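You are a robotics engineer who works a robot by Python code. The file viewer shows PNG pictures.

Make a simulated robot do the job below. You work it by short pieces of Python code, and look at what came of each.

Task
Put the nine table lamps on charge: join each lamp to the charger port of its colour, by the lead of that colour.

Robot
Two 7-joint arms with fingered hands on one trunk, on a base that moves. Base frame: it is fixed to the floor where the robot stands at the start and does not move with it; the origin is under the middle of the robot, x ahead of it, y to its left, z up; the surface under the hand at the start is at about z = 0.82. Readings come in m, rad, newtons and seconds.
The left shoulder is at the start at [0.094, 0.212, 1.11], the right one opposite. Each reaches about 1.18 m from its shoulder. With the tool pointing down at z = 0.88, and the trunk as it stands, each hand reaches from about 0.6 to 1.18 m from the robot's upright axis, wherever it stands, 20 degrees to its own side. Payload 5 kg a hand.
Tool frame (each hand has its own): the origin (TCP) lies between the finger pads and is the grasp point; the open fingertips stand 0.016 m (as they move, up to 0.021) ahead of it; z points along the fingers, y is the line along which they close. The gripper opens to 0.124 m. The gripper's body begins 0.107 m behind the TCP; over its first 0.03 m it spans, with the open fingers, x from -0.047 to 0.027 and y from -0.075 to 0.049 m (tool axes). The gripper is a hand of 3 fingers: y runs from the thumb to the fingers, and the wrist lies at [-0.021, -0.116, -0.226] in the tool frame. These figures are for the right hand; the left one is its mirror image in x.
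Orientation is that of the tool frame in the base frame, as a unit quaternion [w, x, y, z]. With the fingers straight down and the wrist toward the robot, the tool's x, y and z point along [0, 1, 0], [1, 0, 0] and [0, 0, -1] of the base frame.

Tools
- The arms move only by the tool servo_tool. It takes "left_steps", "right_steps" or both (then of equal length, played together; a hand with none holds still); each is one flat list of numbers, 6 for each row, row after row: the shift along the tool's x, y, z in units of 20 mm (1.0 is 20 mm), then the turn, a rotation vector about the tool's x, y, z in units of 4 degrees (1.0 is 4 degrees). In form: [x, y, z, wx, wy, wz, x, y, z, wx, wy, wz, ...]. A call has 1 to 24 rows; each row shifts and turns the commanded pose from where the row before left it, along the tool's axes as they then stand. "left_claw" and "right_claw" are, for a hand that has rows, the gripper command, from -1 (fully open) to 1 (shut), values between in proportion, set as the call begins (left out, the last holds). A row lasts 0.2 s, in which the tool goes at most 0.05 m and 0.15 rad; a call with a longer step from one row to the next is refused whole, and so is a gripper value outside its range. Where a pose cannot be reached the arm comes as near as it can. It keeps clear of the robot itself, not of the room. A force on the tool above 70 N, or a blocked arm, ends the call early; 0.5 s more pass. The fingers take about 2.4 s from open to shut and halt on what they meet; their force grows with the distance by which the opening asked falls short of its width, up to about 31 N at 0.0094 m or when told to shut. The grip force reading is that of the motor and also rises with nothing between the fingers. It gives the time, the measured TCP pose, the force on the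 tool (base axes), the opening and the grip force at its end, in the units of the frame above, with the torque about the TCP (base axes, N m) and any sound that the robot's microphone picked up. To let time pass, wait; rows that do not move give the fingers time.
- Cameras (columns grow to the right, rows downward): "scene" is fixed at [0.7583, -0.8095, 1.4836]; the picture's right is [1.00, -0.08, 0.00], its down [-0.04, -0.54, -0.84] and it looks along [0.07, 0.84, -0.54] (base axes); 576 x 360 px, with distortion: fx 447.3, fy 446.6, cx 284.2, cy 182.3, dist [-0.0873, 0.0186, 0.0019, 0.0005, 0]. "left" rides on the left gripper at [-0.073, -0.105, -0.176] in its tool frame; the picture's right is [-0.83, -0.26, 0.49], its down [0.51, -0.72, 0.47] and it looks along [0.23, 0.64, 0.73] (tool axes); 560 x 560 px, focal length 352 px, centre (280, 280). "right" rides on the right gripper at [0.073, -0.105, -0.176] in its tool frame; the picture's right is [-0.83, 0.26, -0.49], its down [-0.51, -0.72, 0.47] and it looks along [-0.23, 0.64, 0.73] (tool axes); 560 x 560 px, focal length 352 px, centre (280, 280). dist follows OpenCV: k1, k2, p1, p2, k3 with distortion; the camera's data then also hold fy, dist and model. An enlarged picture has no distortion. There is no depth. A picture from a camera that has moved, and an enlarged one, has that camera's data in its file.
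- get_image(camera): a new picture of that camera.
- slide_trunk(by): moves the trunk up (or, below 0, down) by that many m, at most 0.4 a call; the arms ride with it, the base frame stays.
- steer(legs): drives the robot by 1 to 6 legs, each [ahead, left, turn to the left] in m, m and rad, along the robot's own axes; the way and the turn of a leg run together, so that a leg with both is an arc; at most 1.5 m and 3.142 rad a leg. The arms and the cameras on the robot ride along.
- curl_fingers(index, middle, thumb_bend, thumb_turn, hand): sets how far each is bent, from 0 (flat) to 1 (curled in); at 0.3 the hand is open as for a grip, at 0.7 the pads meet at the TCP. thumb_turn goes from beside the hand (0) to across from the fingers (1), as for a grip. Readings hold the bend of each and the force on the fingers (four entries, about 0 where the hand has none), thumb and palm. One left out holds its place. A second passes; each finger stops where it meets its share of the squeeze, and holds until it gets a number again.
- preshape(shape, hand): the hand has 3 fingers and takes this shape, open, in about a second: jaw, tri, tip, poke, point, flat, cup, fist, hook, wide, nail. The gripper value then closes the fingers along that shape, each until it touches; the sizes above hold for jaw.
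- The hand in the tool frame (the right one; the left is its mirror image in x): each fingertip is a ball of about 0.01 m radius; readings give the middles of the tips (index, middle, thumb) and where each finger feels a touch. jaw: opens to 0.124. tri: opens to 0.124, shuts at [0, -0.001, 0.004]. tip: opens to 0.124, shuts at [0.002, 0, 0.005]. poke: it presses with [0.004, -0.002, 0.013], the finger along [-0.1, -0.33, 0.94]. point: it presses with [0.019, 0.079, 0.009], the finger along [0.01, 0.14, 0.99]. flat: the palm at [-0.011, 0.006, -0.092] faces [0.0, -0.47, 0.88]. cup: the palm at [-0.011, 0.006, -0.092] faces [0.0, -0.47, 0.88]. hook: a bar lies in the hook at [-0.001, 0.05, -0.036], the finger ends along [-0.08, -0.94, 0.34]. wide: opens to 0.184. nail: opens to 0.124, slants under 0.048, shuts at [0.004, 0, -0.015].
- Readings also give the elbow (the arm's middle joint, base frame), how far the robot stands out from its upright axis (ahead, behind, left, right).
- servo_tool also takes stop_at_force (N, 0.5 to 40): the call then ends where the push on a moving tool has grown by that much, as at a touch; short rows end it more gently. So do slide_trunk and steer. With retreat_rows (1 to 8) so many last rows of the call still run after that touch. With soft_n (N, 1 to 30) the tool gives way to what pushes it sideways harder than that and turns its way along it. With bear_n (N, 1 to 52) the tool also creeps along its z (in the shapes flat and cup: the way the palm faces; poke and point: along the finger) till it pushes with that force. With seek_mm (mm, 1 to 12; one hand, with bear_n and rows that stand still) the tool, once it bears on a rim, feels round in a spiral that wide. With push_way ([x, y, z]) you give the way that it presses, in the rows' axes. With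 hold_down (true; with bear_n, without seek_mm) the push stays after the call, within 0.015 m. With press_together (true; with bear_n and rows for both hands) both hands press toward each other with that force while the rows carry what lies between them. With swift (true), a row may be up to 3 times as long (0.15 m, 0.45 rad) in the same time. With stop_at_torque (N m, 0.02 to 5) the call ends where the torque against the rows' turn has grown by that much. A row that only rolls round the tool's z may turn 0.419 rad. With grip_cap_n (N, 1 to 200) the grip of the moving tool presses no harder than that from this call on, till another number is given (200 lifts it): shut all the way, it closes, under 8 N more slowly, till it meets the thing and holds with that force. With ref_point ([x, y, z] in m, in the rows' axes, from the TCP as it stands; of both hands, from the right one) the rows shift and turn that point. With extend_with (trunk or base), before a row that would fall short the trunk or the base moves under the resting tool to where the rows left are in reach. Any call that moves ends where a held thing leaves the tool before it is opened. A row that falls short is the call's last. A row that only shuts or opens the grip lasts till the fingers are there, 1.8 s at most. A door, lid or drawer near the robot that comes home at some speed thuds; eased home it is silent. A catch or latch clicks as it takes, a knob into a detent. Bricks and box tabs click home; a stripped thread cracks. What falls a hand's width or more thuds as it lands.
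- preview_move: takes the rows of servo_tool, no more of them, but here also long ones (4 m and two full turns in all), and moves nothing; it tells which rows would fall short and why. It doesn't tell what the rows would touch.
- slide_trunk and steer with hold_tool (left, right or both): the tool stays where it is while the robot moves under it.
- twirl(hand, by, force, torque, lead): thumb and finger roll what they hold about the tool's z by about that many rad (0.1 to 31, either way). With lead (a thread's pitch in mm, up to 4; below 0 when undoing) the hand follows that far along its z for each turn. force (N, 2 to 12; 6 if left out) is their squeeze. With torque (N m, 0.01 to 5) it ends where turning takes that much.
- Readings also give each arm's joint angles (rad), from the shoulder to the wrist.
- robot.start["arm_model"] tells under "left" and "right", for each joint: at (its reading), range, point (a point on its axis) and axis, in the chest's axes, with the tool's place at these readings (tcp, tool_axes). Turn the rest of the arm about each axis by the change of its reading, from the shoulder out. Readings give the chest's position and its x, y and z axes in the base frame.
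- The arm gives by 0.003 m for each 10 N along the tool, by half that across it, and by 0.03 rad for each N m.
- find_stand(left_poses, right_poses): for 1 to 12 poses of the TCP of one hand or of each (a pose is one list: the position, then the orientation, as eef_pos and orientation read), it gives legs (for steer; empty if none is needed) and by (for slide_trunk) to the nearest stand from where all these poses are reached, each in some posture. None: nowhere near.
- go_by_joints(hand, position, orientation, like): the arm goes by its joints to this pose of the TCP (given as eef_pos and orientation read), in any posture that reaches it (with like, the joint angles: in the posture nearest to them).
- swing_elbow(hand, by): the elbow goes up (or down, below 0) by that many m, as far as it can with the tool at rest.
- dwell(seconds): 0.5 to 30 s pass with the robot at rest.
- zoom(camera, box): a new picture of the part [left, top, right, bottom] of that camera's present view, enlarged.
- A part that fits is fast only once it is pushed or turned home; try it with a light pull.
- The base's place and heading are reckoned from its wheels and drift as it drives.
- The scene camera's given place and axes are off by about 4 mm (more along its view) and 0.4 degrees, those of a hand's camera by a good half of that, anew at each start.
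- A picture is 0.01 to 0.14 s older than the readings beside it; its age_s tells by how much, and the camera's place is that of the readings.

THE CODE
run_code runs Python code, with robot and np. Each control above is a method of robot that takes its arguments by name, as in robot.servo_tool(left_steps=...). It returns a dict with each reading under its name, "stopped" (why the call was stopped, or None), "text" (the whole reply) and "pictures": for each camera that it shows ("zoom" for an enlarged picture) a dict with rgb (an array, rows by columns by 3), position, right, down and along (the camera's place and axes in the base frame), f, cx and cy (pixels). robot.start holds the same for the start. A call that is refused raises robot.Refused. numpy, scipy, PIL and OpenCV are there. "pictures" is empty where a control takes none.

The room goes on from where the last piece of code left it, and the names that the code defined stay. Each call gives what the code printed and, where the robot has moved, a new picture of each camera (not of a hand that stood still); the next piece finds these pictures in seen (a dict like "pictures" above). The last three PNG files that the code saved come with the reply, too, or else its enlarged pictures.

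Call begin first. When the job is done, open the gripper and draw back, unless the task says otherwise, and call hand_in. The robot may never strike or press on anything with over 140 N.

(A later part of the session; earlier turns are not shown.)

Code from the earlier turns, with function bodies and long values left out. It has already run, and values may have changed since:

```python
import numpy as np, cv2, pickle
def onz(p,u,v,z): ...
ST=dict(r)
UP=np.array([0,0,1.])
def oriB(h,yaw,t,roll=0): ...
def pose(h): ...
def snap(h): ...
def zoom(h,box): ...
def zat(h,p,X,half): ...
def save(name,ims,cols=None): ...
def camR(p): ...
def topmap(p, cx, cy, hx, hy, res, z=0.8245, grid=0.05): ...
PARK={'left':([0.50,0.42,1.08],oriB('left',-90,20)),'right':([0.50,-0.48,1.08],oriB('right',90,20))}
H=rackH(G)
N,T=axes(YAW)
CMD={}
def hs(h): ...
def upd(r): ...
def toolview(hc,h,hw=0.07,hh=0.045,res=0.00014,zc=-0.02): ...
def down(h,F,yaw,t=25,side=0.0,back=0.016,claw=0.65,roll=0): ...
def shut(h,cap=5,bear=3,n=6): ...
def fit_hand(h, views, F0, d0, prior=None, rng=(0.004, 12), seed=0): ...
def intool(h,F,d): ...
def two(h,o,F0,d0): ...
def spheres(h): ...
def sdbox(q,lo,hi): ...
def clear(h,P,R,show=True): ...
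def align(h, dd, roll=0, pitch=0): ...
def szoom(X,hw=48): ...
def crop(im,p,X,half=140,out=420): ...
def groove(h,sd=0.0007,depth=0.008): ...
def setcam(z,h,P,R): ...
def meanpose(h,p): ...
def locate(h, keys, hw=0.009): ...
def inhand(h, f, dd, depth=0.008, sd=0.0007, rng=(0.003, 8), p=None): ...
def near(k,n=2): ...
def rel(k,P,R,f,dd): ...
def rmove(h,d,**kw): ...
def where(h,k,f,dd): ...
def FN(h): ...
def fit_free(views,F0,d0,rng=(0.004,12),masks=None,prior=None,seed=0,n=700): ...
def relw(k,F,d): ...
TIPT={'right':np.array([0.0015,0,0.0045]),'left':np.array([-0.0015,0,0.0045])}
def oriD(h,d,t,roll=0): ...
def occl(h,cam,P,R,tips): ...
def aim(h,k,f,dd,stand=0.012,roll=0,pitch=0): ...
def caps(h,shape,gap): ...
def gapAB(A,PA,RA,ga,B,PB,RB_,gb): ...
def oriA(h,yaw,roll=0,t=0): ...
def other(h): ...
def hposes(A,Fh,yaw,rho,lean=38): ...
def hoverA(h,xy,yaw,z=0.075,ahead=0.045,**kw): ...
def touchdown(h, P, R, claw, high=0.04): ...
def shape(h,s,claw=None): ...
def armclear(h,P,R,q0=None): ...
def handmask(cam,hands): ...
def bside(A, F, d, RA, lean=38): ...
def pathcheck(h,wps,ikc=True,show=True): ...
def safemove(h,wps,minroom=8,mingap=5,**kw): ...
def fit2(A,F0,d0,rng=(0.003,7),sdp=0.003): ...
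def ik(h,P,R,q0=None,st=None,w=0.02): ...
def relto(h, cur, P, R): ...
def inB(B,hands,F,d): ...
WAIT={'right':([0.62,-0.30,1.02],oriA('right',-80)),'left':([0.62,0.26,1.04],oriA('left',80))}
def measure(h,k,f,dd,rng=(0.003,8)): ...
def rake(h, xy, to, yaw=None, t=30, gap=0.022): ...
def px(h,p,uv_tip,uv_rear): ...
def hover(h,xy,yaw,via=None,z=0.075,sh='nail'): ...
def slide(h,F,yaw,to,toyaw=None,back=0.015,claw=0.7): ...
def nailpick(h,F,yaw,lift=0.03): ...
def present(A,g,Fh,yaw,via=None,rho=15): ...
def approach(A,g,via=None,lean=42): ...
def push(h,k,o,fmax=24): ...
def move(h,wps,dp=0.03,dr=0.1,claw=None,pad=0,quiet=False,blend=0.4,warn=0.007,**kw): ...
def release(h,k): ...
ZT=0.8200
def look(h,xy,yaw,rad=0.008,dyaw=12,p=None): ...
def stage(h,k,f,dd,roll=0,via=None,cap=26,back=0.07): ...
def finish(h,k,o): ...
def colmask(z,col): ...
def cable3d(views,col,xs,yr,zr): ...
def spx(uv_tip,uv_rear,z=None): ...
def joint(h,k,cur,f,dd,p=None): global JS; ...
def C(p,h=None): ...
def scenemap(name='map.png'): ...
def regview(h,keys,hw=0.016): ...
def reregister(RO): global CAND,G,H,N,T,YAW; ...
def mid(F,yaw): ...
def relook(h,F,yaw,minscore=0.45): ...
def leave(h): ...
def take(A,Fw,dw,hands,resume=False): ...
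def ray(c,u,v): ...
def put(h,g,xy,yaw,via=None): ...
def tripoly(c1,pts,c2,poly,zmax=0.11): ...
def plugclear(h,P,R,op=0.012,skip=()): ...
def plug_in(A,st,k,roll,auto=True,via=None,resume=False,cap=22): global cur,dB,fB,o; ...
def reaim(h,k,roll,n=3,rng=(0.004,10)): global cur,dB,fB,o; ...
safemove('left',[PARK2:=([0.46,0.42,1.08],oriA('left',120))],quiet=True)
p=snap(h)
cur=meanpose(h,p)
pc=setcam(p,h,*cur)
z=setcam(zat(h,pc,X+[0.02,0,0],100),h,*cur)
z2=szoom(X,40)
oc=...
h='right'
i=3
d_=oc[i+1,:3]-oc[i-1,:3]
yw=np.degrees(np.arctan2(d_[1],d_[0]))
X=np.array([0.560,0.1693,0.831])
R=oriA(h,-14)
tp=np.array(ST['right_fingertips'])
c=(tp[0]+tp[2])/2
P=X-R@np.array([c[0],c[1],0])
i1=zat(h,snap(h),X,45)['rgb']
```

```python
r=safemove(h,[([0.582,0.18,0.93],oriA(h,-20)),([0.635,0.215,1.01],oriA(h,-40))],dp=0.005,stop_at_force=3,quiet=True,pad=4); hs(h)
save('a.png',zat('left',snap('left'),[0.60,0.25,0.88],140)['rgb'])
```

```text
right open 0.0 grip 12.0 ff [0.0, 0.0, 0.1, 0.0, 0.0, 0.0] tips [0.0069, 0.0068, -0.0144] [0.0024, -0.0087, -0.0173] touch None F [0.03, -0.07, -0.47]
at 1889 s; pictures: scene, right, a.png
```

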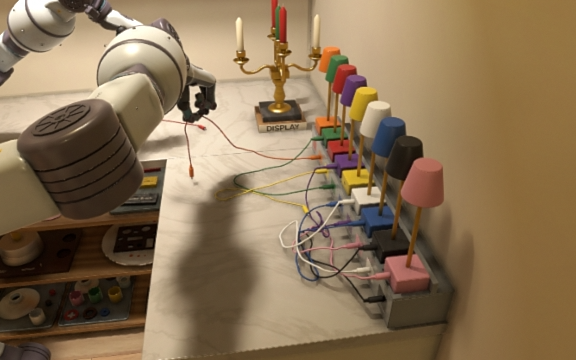

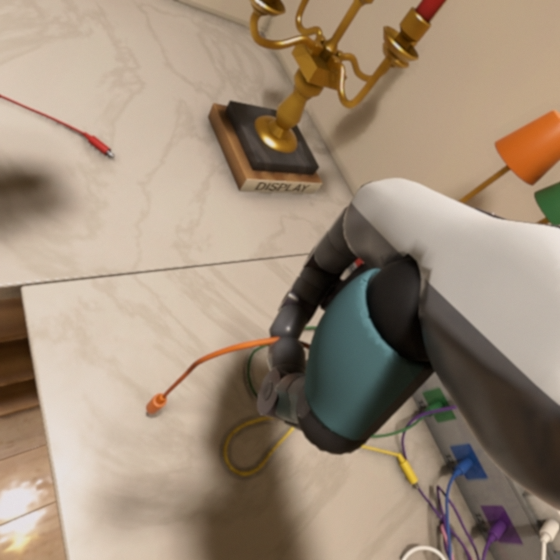

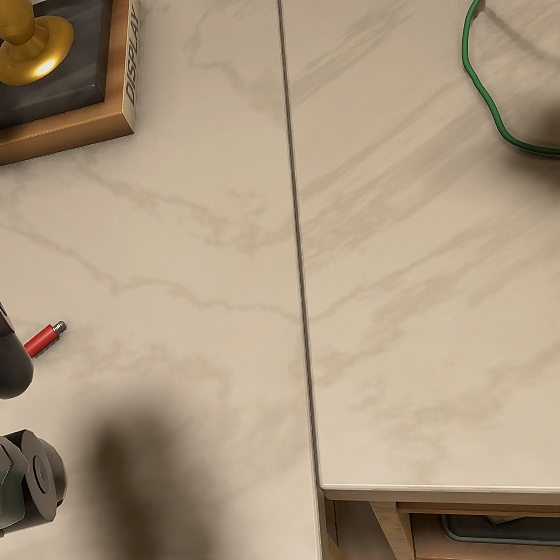

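```python
PARK3=([0.26,0.60,1.08],oriA('left',150))
safemove('left',[PARK3],quiet=True)
r=safemove(h,[([0.625,0.30,1.015],oriA(h,-30)),([0.61,0.39,1.005],oriA(h,-28))],dp=0.008,quiet=True,pad=3); print(ST['right_joint angles'],ST['right_elbow'])
r=safemove(h,[([0.595,0.405,0.92],oriA(h,-28)),([0.588,0.41,0.835],oriA(h,-28))],dp=0.005,stop_at_force=3,quiet=True,pad=2); hs(h)
upd(robot.servo_tool(right_steps=[0]*6*3,right_claw=0.62)); r=rmove(h,UP*0.07,dp=0.01,quiet=True,pad=1)
safemove(h,[([0.62,0.1,1.02],oriA(h,-60)),WAIT[h]],quiet=True)
z=C(zoom('scene',[90,80,410,280])); save('map.png',topmap(z,0.70,0.30,0.33,0.40,0.0008))
```

```text
[2.452, -0.41, -1.55, 1.082, -1.613, 1.023, -2.649] [0.5085, -0.1674, 1.2085]
right at [0.6066 0.3873 0.9459] err [ 18.6 -22.7 110.9] rot [ 0.1 -0.1 -0.4] F [0.2, 0.0, 0.1] stop  q [ 2.33 -0.41 -1.54  1.12 -1.76  1.03 -2.6 ] elb [ 0.52 -0.16  1.15]
right open 0.0 grip 11.7 ff [0.0, 0.0, 0.0, 0.0, 0.0, 0.1] tips [0.0069, 0.0068, -0.0144] [0.002, -0.0097, -0.0175] touch None F [0.2, 0.0, 0.1]
right at [0.6075 0.386  0.9953] err [  0.9  -1.3 -20.6] rot [0.  0.1 0. ] F [1.3, -0.4, -0.4] stop  q [ 2.4  -0.41 -1.53  1.09 -1.68  1.04 -2.63] elb [ 0.51 -0.16  1.19]
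at 1915 s; pictures: scene, right, left, map.png
```

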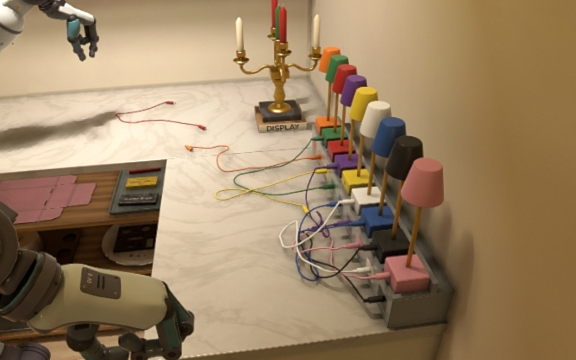

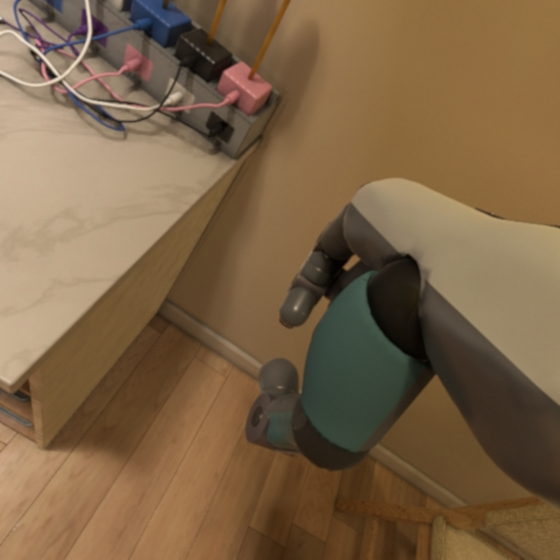

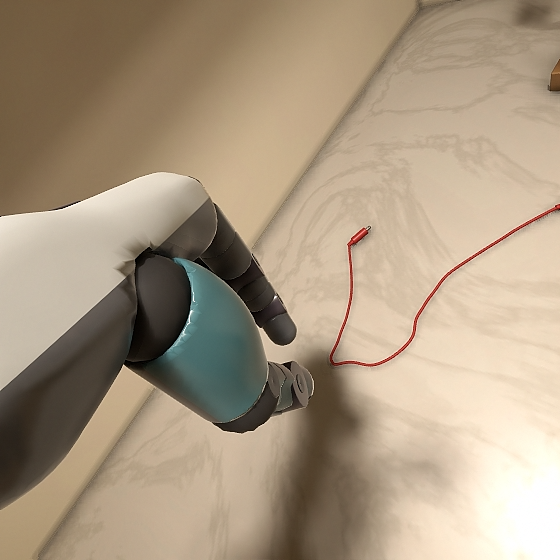

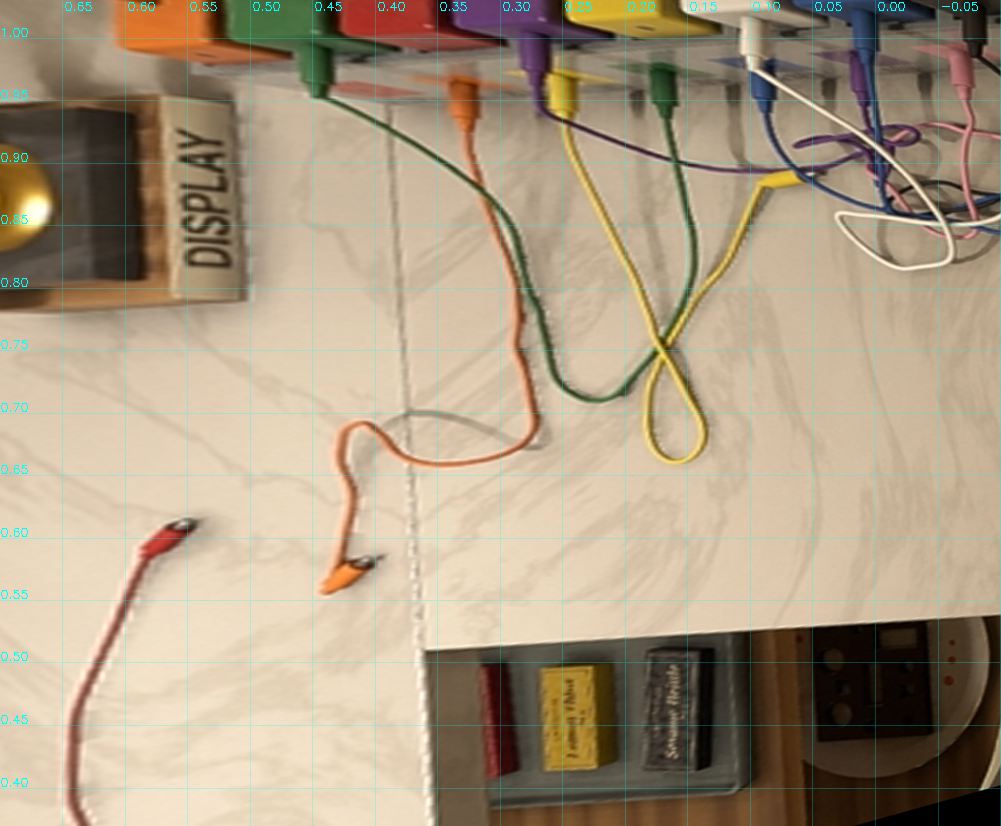

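```python
h='left'
safemove(h,[([0.50,0.36,1.06],oriA(h,130)),([0.755,0.13,0.93],oriB(h,-30,15))],quiet=True,pad=3,claw=0.75); print(ST['left_joint angles'])
X=np.array([0.83,0.11,0.83])
p=snap(h); cur=meanpose(h,p); pc=setcam(p,h,*cur); z=setcam(zat(h,pc,X,90),h,*cur); z2=szoom(X,40)
save('a.png',[z['rgb']]); save('b.png',z2['rgb'])
```

```text
[2.142, 1.031, -1.445, 2.059, -2.236, 1.754, -1.077]
at 1922 s; pictures: scene, left, a.png, b.png
```

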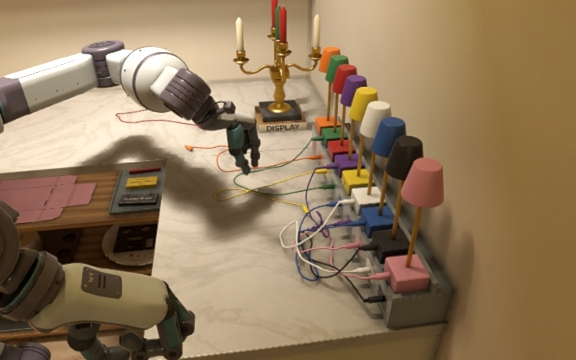

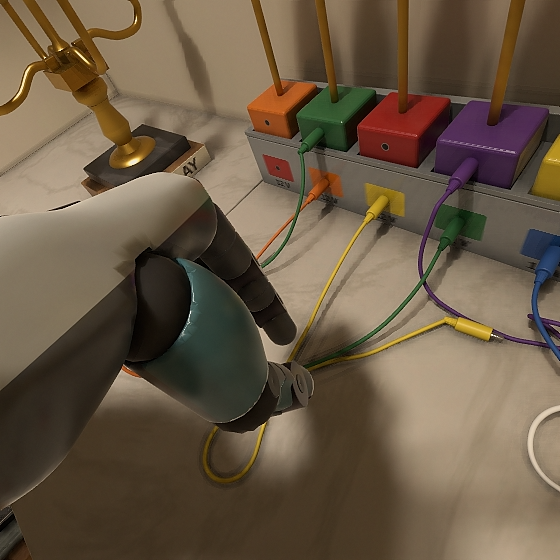

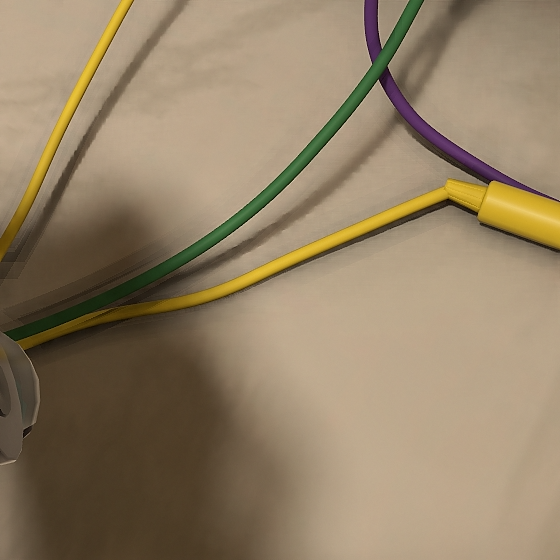

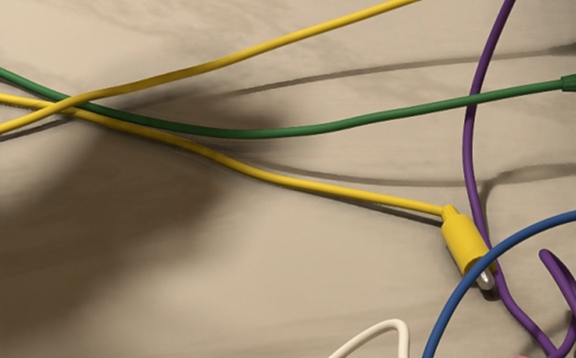

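```python
cl=C(seen['left'],'left'); lp=np.array([onz(cl,u,v,ZT+0.002)[:2] for u,v in [(213,435),(205,465),(222,482),(250,468),(262,430)]]); print(lp)
c0=np.r_[(lp[0]+lp[1]+lp[3]+lp[4])/4,ZT]; print(c0)
R=oriB(h,-5,5); c=R@TIPT[h]; P=np.r_[c0[:2]-c[:2],ZT+0.0175]
safemove(h,[(P+UP*0.07,R)],quiet=True,pad=2,claw=1.0,grip_cap_n=4); print(ST['left_joint angles'])
r=touchdown(h,P,R,1.0); hs(h)
i1=zat(h,snap(h),c0,70)['rgb']
pw=[float(x) for x in R.T@(-UP)]
r=upd(robot.servo_tool(left_steps=[0]*6*3,bear_n=1.5,push_way=pw)); CMD[h]=pose(h)
r=rmove(h,np.array([-0.05,-0.065,0]),dp=0.004,bear_n=1.5,push_way=pw); hs(h)
save('a.png',[i1,zat(h,snap(h),[0.76,0.12,0.825],140)['rgb']]); save('b.png',szoom([0.76,0.11,0.83],60)['rgb'])
```

```text
[[0.6796 0.1845]
 [0.6602 0.1715]
 [0.6625 0.1509]
 [0.6848 0.1407]
 [0.7111 0.1537]]
[0.6839 0.1626 0.82  ]
[2.304, 1.0, -1.688, 2.059, -1.972, 2.005, -0.67]
down: off plan [-0.3 -0.1 -1.4] touch None
left open 0.0 grip 3.6 ff [0.0, 0.1, 0.0, 0.0, 0.0, 0.0] tips [-0.0043, 0.0081, 0.0045] [-0.0005, -0.008, 0.0028] touch None F [0.1, -0.4, -0.5]
left at [0.6336 0.0975 0.8378] err [ 1.8 -0.2  1.9] rot [ 0.1 -0.5  0.2] F [6.3, 2.4, 2.6] stop  q [ 2.31  0.9  -1.87  2.17 -1.94  1.94 -0.38] elb [0.42 0.39 1.15]
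left open 0.0 grip 3.6 ff [0.0, 0.0, 0.0, 0.0, 0.0, 0.1] tips [-0.004, 0.0095, 0.0059] [-0.0004, -0.0073, 0.0044] touch None F [6.3, 2.4, 2.6]
at 1937 s; pictures: scene, left, a.png, b.png
```

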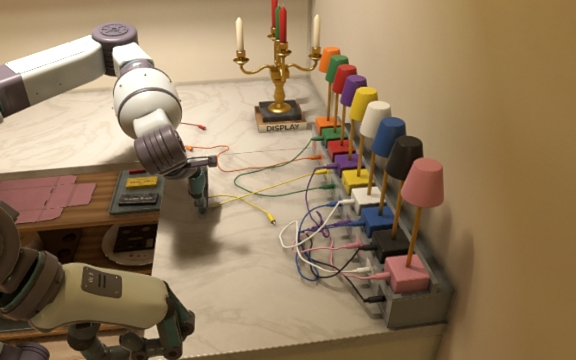

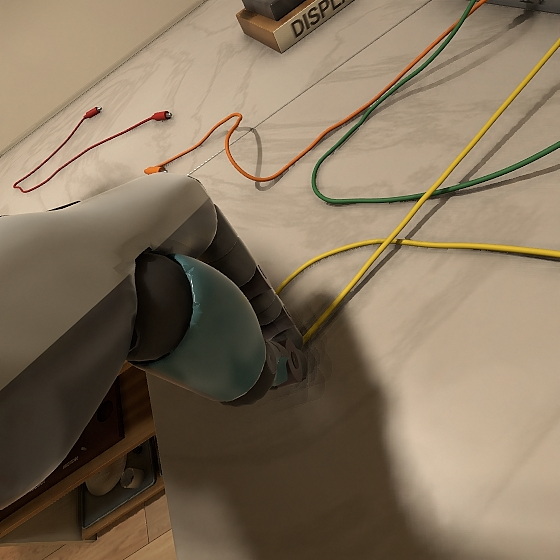

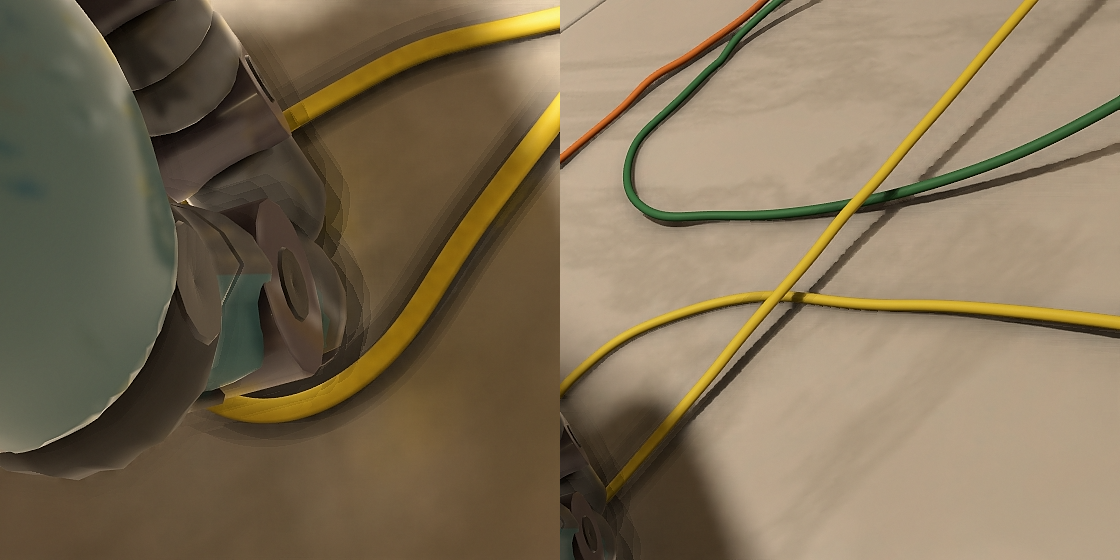

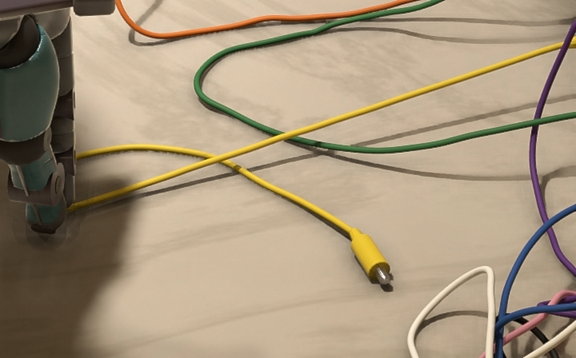

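```python
r=rmove(h,np.array([0.012,0.005,0.003]),dp=0.004,quiet=True,pad=2); hs(h)
r=rmove(h,np.array([0.004,0.003,0.06]),dp=0.008,quiet=True,stop_at_force=4); hs(h)
safemove(h,[([0.78,0.22,0.97],oriB(h,-20,25))],quiet=True,pad=2,claw=0.6)
kk='Pyellow'; i1=zat(h,snap(h),H[kk]-N*0.015,30)['rgb']; z2=szoom(H[kk],24); save('a.png',[i1,crop(z2['rgb'],z2,H[kk]-N*0.015,170,560)])
safemove(h,[PARK['left']],quiet=True); scenemap()
```

```text
left open 0.0 grip 4.1 ff [0.0, 0.0, 0.0, 0.0, 0.0, 0.1] tips [-0.0026, 0.0084, 0.0053] [-0.0004, -0.0073, 0.0044] touch None F [0.26, 0.16, -0.19]
left open 0.0 grip 3.8 ff [0.0, 0.0, 0.0, 0.0, 0.0, 0.1] tips [-0.0026, 0.0084, 0.0053] [-0.0004, -0.0073, 0.0044] touch None F [0.2, -0.7, -0.5]
at 1946 s; pictures: scene, left, a.png, map.png
```

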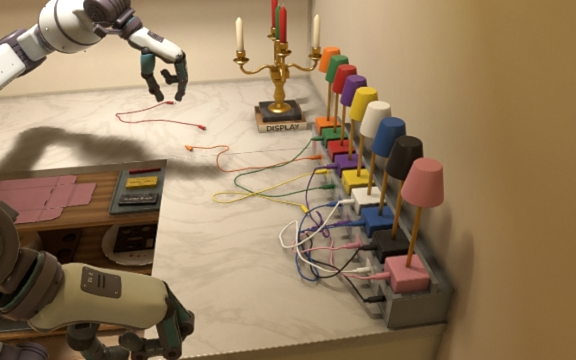

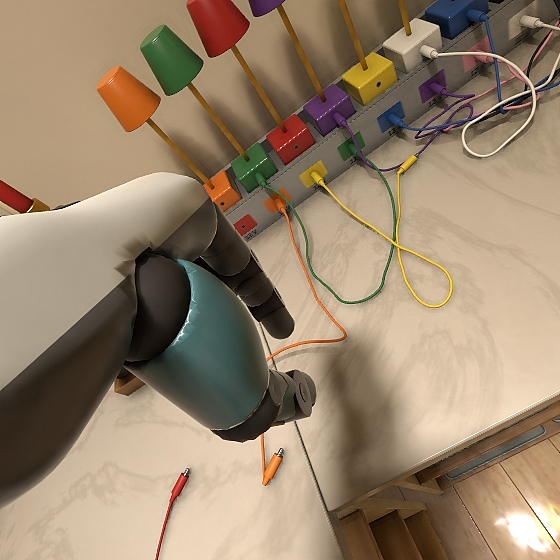

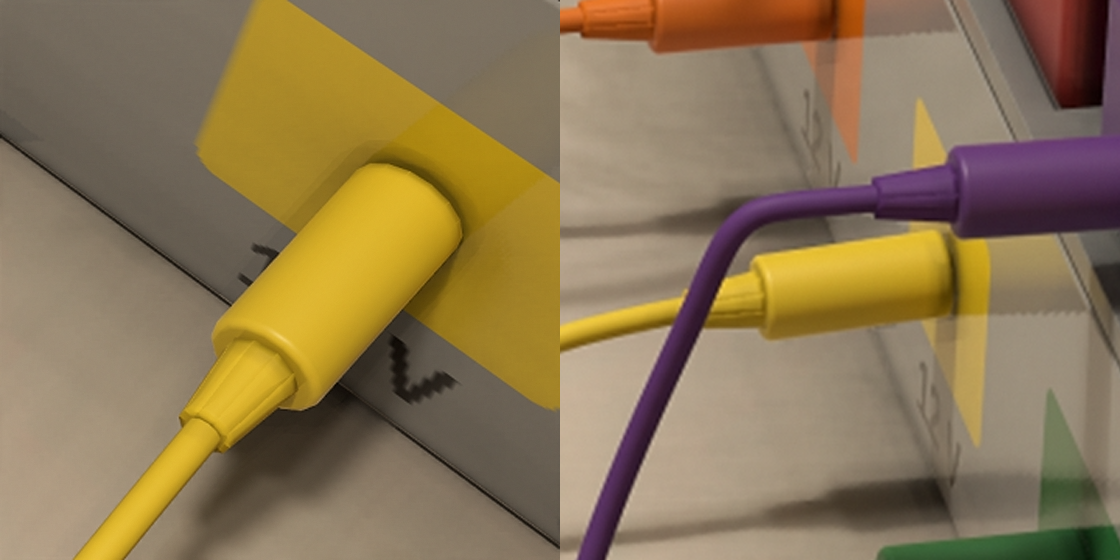

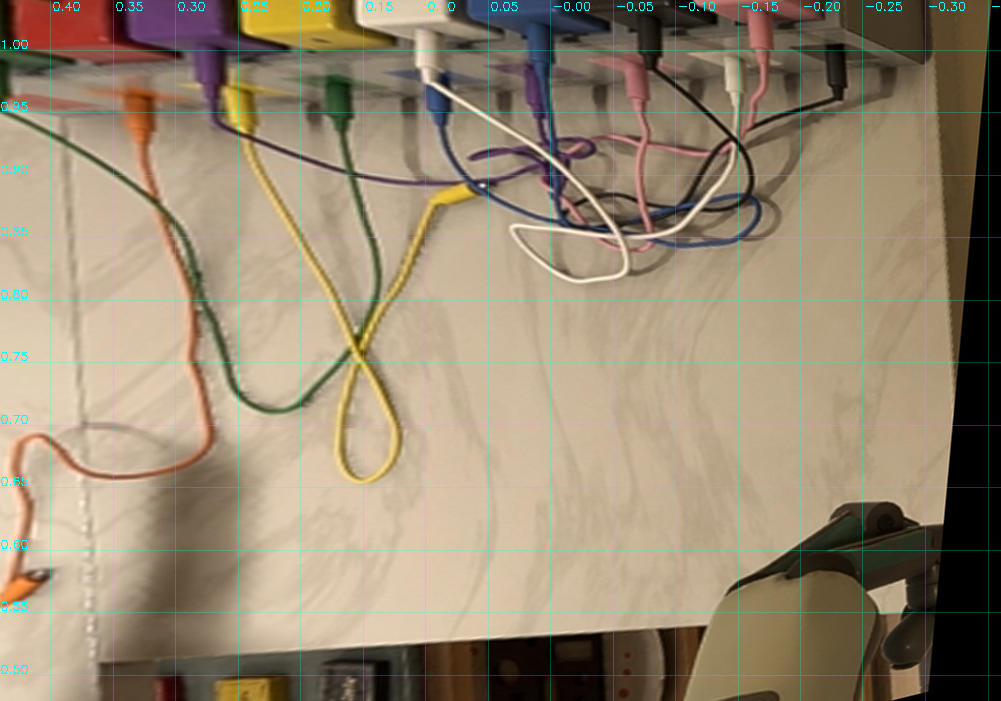

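```python
h='right'
safemove(h,[([0.70,-0.1,1.0],oriA(h,-100)),([0.82,0.085,0.915],oriA(h,-112))],quiet=True,pad=2)
shape(h,'tip'); upd(robot.servo_tool(right_steps=[0]*6*3,right_claw=1.0,grip_cap_n=4))
X=np.array([0.84,0.115,0.825])
p=snap(h); cur=meanpose(h,p); pc=setcam(p,h,*cur); z=setcam(zat(h,pc,X,90),h,*cur)
save('a.png',[z['rgb']]); save('map.png',topmap(z,0.84,0.115,0.06,0.06,0.0002,z=0.822,grid=0.02))
```

```text
at 1957 s; pictures: scene, right, a.png, map.png
```

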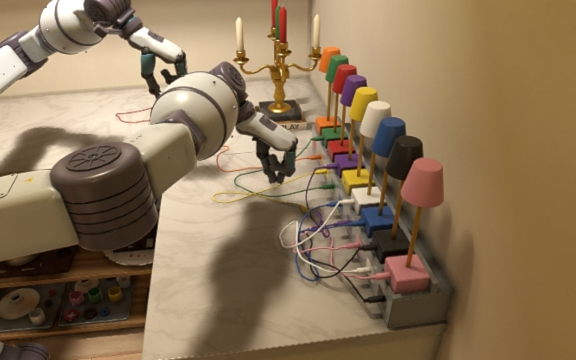

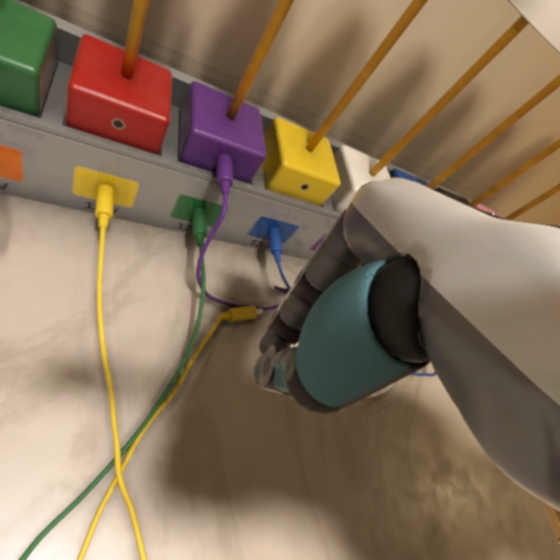

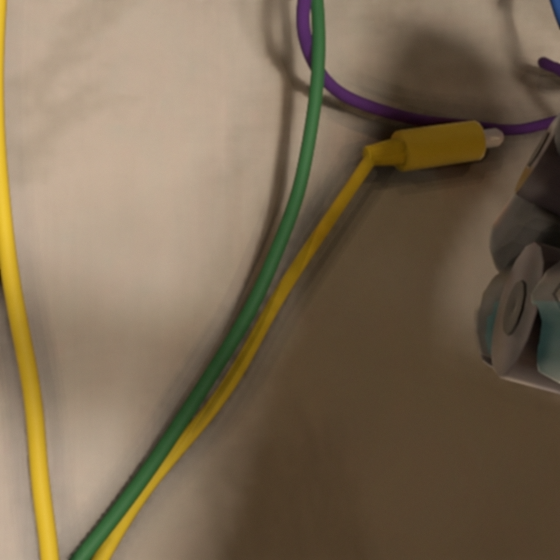

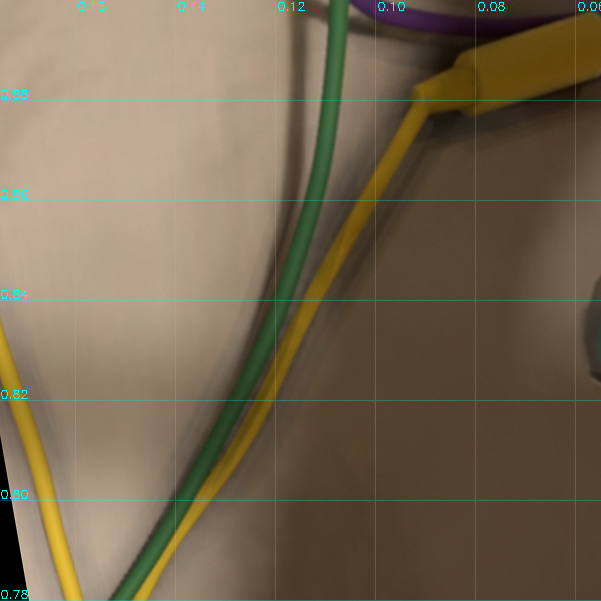

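```python
safemove('right',[([0.76,-0.02,0.99],oriA('right',-95)),WAIT['right']],quiet=True)
def gap2(PL,RL,PR,RR):
    cl,rl,nl=caps('left','tip',0.0); cr,rr_,nr=caps('right','nail',0.024)
    D=np.linalg.norm((PL+cl@RL.T)[:,None]-(PR+cr@RR.T)[None],axis=2)-rl[:,None]-rr_[None]; i,j=np.unravel_index(D.argmin(),D.shape); return round(D.min()*1000),nl[i],nr[j]
RR=oriA('right',-55)
for yw,t in [(-75,15),(-90,20),(-90,35),(-105,30),(-70,35)]:
    RL=oriB('left',yw,t); PL=np.array([0.642,0.107,0.836])
    q,ep,er,mg=ik('left',PL,RL,np.array(ST['left_joint angles']))
    print(yw,t,gap2(PL,RL,np.array([0.815,0.015,0.895]),RR),gap2(PL,RL,np.array([0.80,0.045,0.8155]),RR),q.round(2),round(ep,4),round(er,3),[c for c in clear('left',PL,RL,False) if c[2]=='table'][:1])
```

```text
-75 15 (107, 'K0', 'K0') (58, 'B0', 'K0') [ 2.18  1.36 -1.73  2.31 -2.28  1.06 -1.63] 0.0 0.0 [(25, 'dip', 'table')]
-90 20 (133, 'K0', 'K0') (70, 'B0', 'K0') [ 2.19  1.42 -1.76  2.23 -2.05  0.79 -2.02] 0.0 0.0 [(25, 'dip', 'table')]
-90 35 (149, 'I1', 'T0') (100, 'I1', 'T2') [ 2.17  1.48 -1.81  2.17 -1.79  0.51 -2.17] 0.0 0.0 [(20, 'mpip', 'table')]
-105 30 (136, 'I1', 'T0') (87, 'B0', 'K0') [ 2.17  1.42 -1.76  2.07 -1.43  0.61 -2.7 ] 0.0 0.0 [(22, 'mpip', 'table')]
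-70 35 (147, 'K0', 'K0') (103, 'B0', 'K0') [ 2.13  1.48 -1.78  2.31 -2.4   0.71 -1.38] 0.0 0.001 [(20, 'mpip', 'table')]
at 1962 s; pictures: scene, right
```

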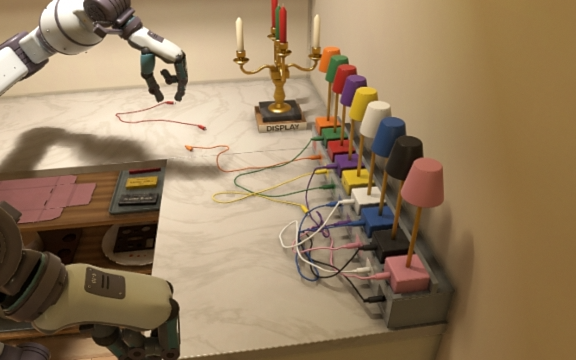

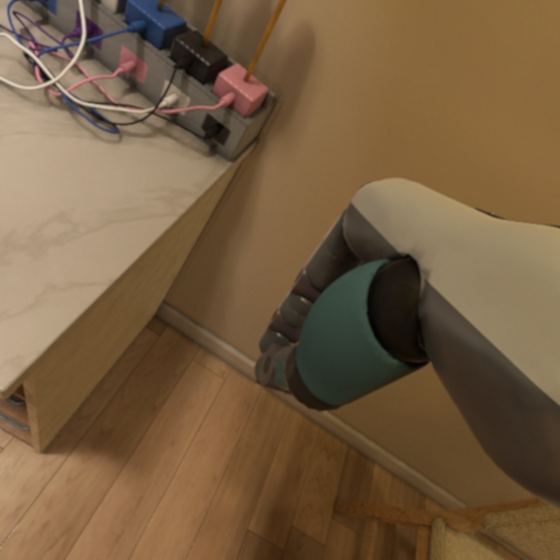

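```python
h='left'; c0=np.array([0.684,0.146,ZT]); R=oriB(h,-80,18); c=R@TIPT[h]; P=np.r_[c0[:2]-c[:2],ZT+0.0170]
safemove(h,[(P+UP*0.07,R)],quiet=True,pad=2,claw=1.0,grip_cap_n=4); print(ST['left_joint angles'])
r=touchdown(h,P,R,1.0); hs(h); i1=zat(h,snap(h),c0,70)['rgb']
Q=pose(h)[0]+np.array([-0.036,-0.054,0.0003])
r=move(h,[(Q,R)],dp=0.003,stop_at_force=3,pad=2); hs(h)
save('a.png',[i1,zat(h,snap(h),[0.74,0.08,0.825],140)['rgb']]); save('b.png',szoom([0.76,0.09,0.83],60)['rgb'])
```

```text
[2.454, 1.395, -1.843, 2.175, -1.969, 0.96, -1.944]
down: off plan [-0.7 -0.6 -0.4] touch None
left open 0.0003 grip 4.5 ff [0.1, 0.1, 0.1, 0.0, 0.0, 0.1] tips [-0.0034, 0.0063, 0.0051] [0.0008, -0.0099, 0.003] touch None F [0.6, 0.6, -0.2]
left at [0.6835 0.1451 0.8368] err [36.7 50.9 -0.1] rot [ 0.1 -0.2 -0.1] F [-0.3, -0.4, 1.3] stop stopped in row 3 (left hand): the force on the tool changed by as much as was asked; the c q [ 2.32  1.39 -1.87  2.17 -2.13  0.86 -1.86] elb [0.22 0.5  1.11]
left open 0.0003 grip 4.4 ff [0.1, 0.1, 0.0, 0.0, 0.1, 0.0] tips [-0.0034, 0.0063, 0.0051] [0.0008, -0.0099, 0.003] touch None F [-0.3, -0.4, 1.3]
at 1971 s; pictures: scene, left, a.png, b.png
```

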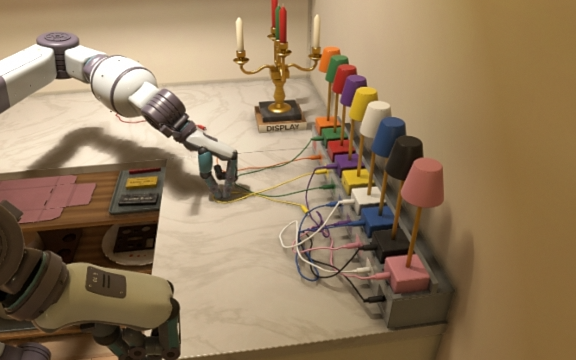

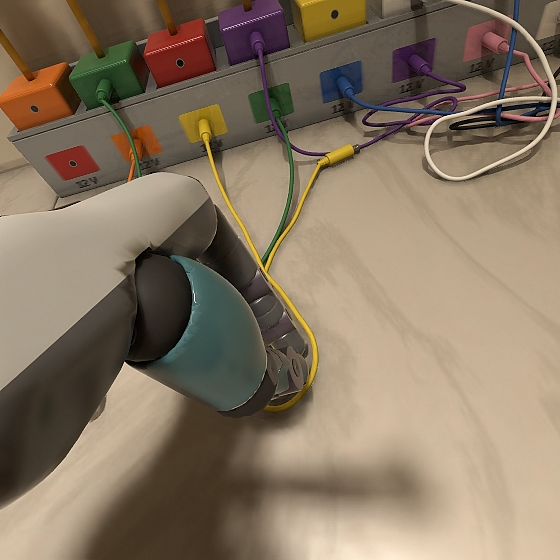

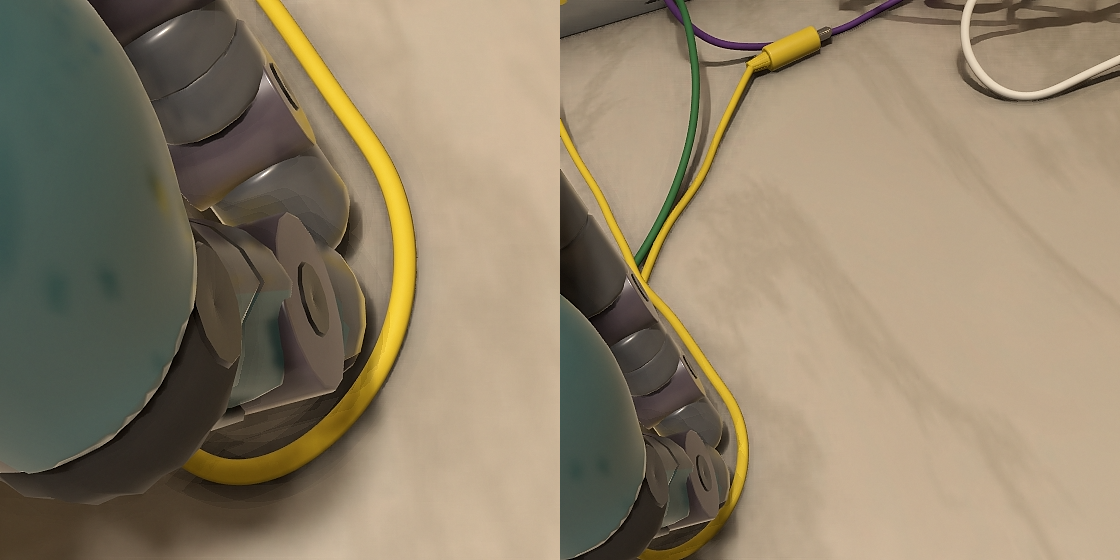

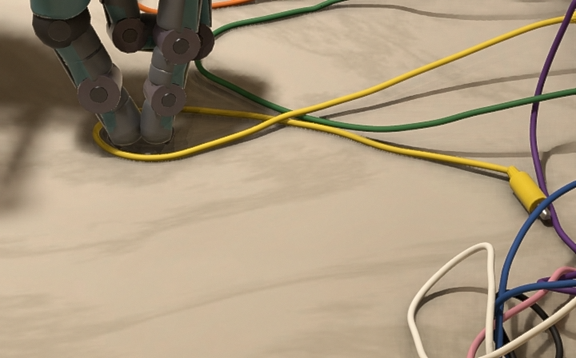

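```python
pw=[float(x) for x in R.T@(-UP)]; tgt=np.array([0.647,0.092]); CMD[h]=pose(h)
for frac in (0.4,0.5,0.5,1.0):
    d_=np.r_[(tgt-pose(h)[0][:2])*frac,0]; CMD[h]=pose(h)
    r=rmove(h,d_,dp=0.004,bear_n=1.0,push_way=pw,pad=3,quiet=True); Fm=np.array(r.get('left_mean force',r['left_wrist_force'])); print(pose(h)[0],Fm)
    if np.hypot(Fm[0],Fm[1])>2.5: break
save('a.png',zat(h,snap(h),[0.74,0.08,0.825],140)['rgb']); save('b.png',szoom([0.76,0.09,0.83],60)['rgb'])
```

```text
[0.6688 0.1247 0.8369] [2.9  1.27 1.87]
at 1974 s; pictures: scene, left, a.png, b.png
```

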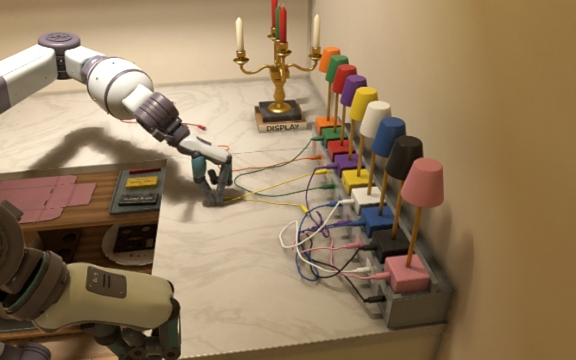

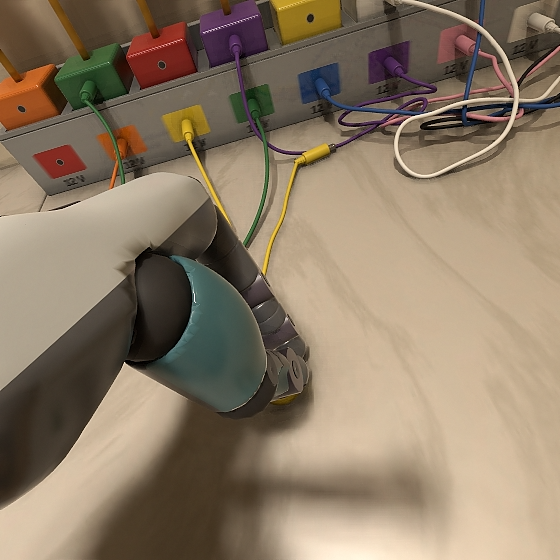

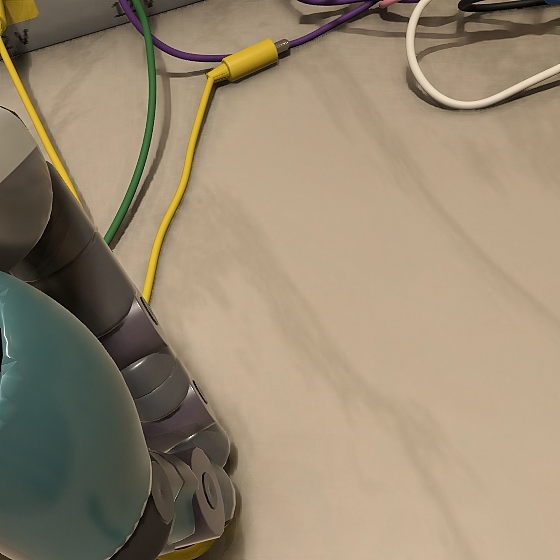

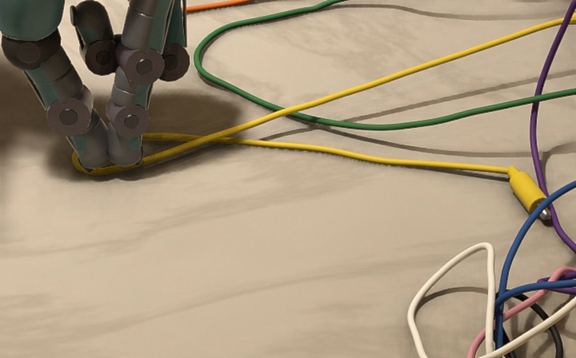

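```python
def tipmove(h,xy,R,z,**kw):
    c=R@TIPT[h]; return move(h,[(np.r_[np.array(xy)-c[:2],z],R)],**kw)
P,R=pose(h); tip=(P+R@TIPT[h])[:2]; z0=P[2]+0.0008; print(tip)
u=np.array([-0.75,-0.66])
tip=tip-u*0.004; tipmove(h,tip,oriB(h,-80,18),z0,dp=0.003,quiet=True,pad=3); hs(h)
yw=-80
for i in range(9):
    tip=tip+u*0.005; yw+=3
    r=tipmove(h,tip,oriB(h,yw,18),z0,dp=0.003,quiet=True,pad=3); Fm=np.array(r['left_mean force']); print(i,pose(h)[0],Fm)
    if np.hypot(Fm[0],Fm[1])>5.0: break
save('a.png',zat(h,snap(h),[0.74,0.08,0.825],140)['rgb']); save('b.png',szoom([0.76,0.09,0.83],60)['rgb'])
```

```text
[0.6693 0.1219]
left open 0.0003 grip 3.9 ff [0.0, 0.0, 0.0, 0.0, 0.1, 0.1] tips [-0.0055, 0.0026, 0.0047] [0.0003, -0.0119, 0.004] touch None F [0.76, 0.01, 0.89]
0 [0.6667 0.1252 0.8384] [1.86 0.51 1.98]
1 [0.6638 0.1216 0.8372] [4.15 2.55 2.83]
2 [0.6598 0.1166 0.8384] [4.63 2.07 2.68]
at 1980 s; pictures: scene, left, a.png, b.png
```

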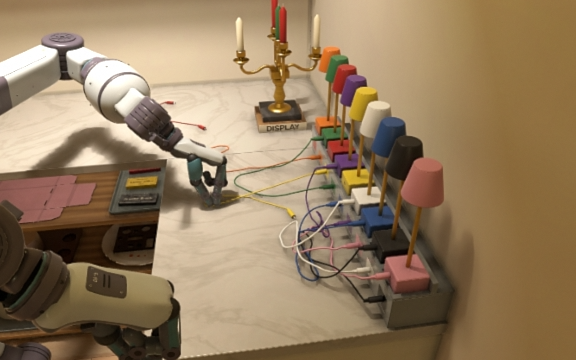

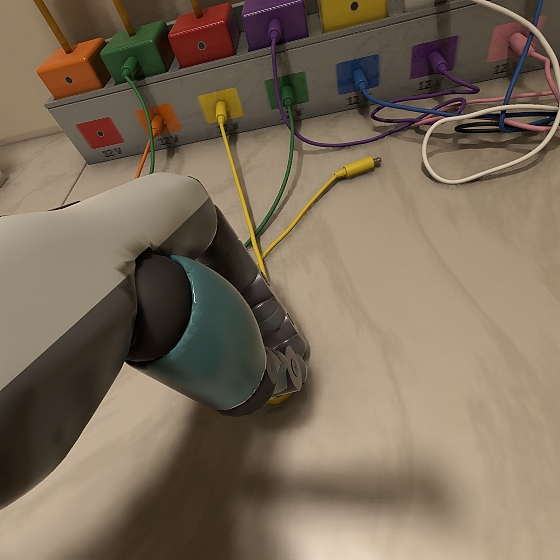

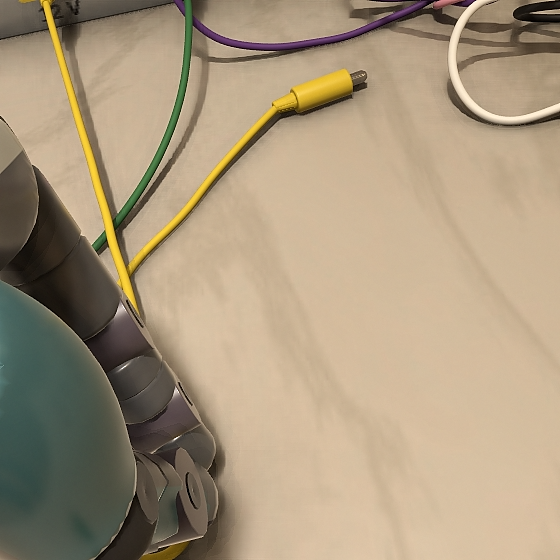

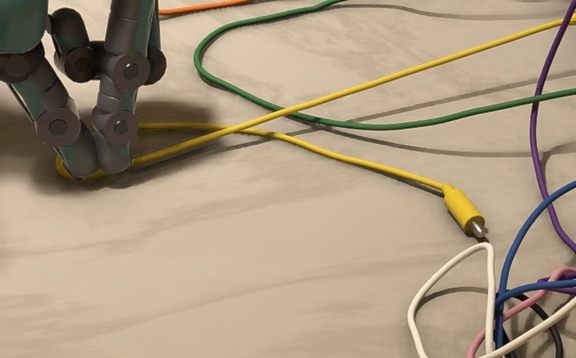

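```python
z0+=0.0005
for i in range(4):
    tip=tip+u*0.005; yw+=3
    r=tipmove(h,tip,oriB(h,yw,20),z0,dp=0.003,quiet=True,pad=3); Fm=np.array(r['left_mean force']); print(i,pose(h)[0],Fm)
    if np.hypot(Fm[0],Fm[1])>6.5: break
tip=tip+np.array([0.003,0.001]); r=tipmove(h,tip,oriB(h,yw,20),z0,dp=0.003,quiet=True,pad=3); print(r['left_mean force'])
z=C(zat(h,snap(h),[0.78,0.06,0.825],140),h); save('a.png',z['rgb']); z2=szoom([0.78,0.07,0.83],48); save('map.png',topmap(z2,0.79,0.06,0.12,0.12,0.0004))
```

```text
0 [0.654  0.112  0.8392] [0.24 0.04 0.01]
1 [0.6532 0.1117 0.8382] [ 0.1  -0.08 -0.19]
2 [0.6487 0.1066 0.8381] [ 0.21 -0.06  0.67]
3 [0.6454 0.105  0.8374] [-0.14  0.27  0.14]
[-0.16, 0.14, -0.15]
at 1990 s; pictures: scene, left, a.png, map.png
```

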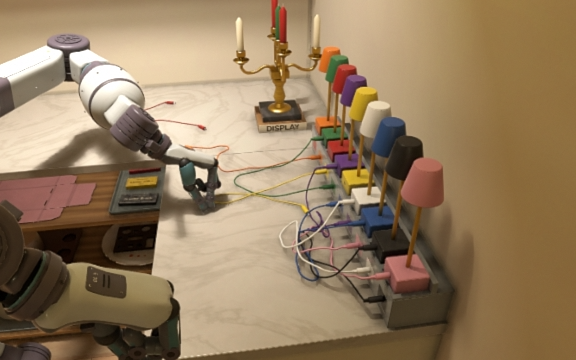

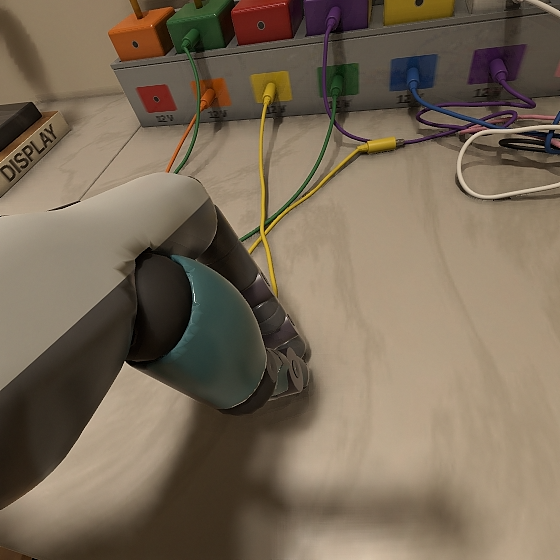

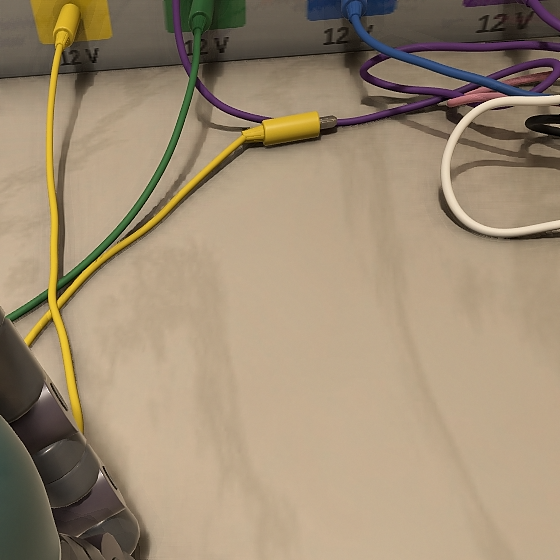

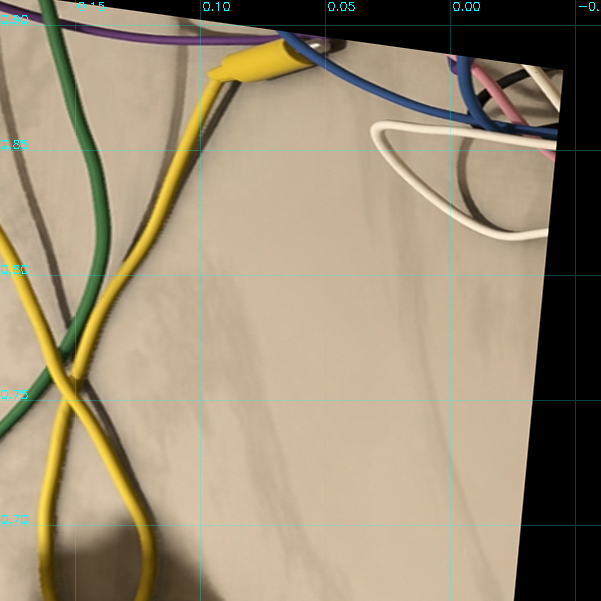

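```python
rmove(h,UP*0.04,dp=0.01,quiet=True)
R=oriB(h,-62,15); c=R@TIPT[h]; c0=np.array([0.684,0.146,ZT]); P=np.r_[c0[:2]-c[:2],ZT+0.0170]
safemove(h,[(P+UP*0.045,R)],quiet=True,pad=2)
cl=C(snap(h),h); z2=szoom([0.70,0.14,0.83],36); save('map.png',topmap(z2,0.70,0.14,0.07,0.07,0.0003,z=0.822,grid=0.02))
```

```text
at 1995 s; pictures: scene, left, map.png
```

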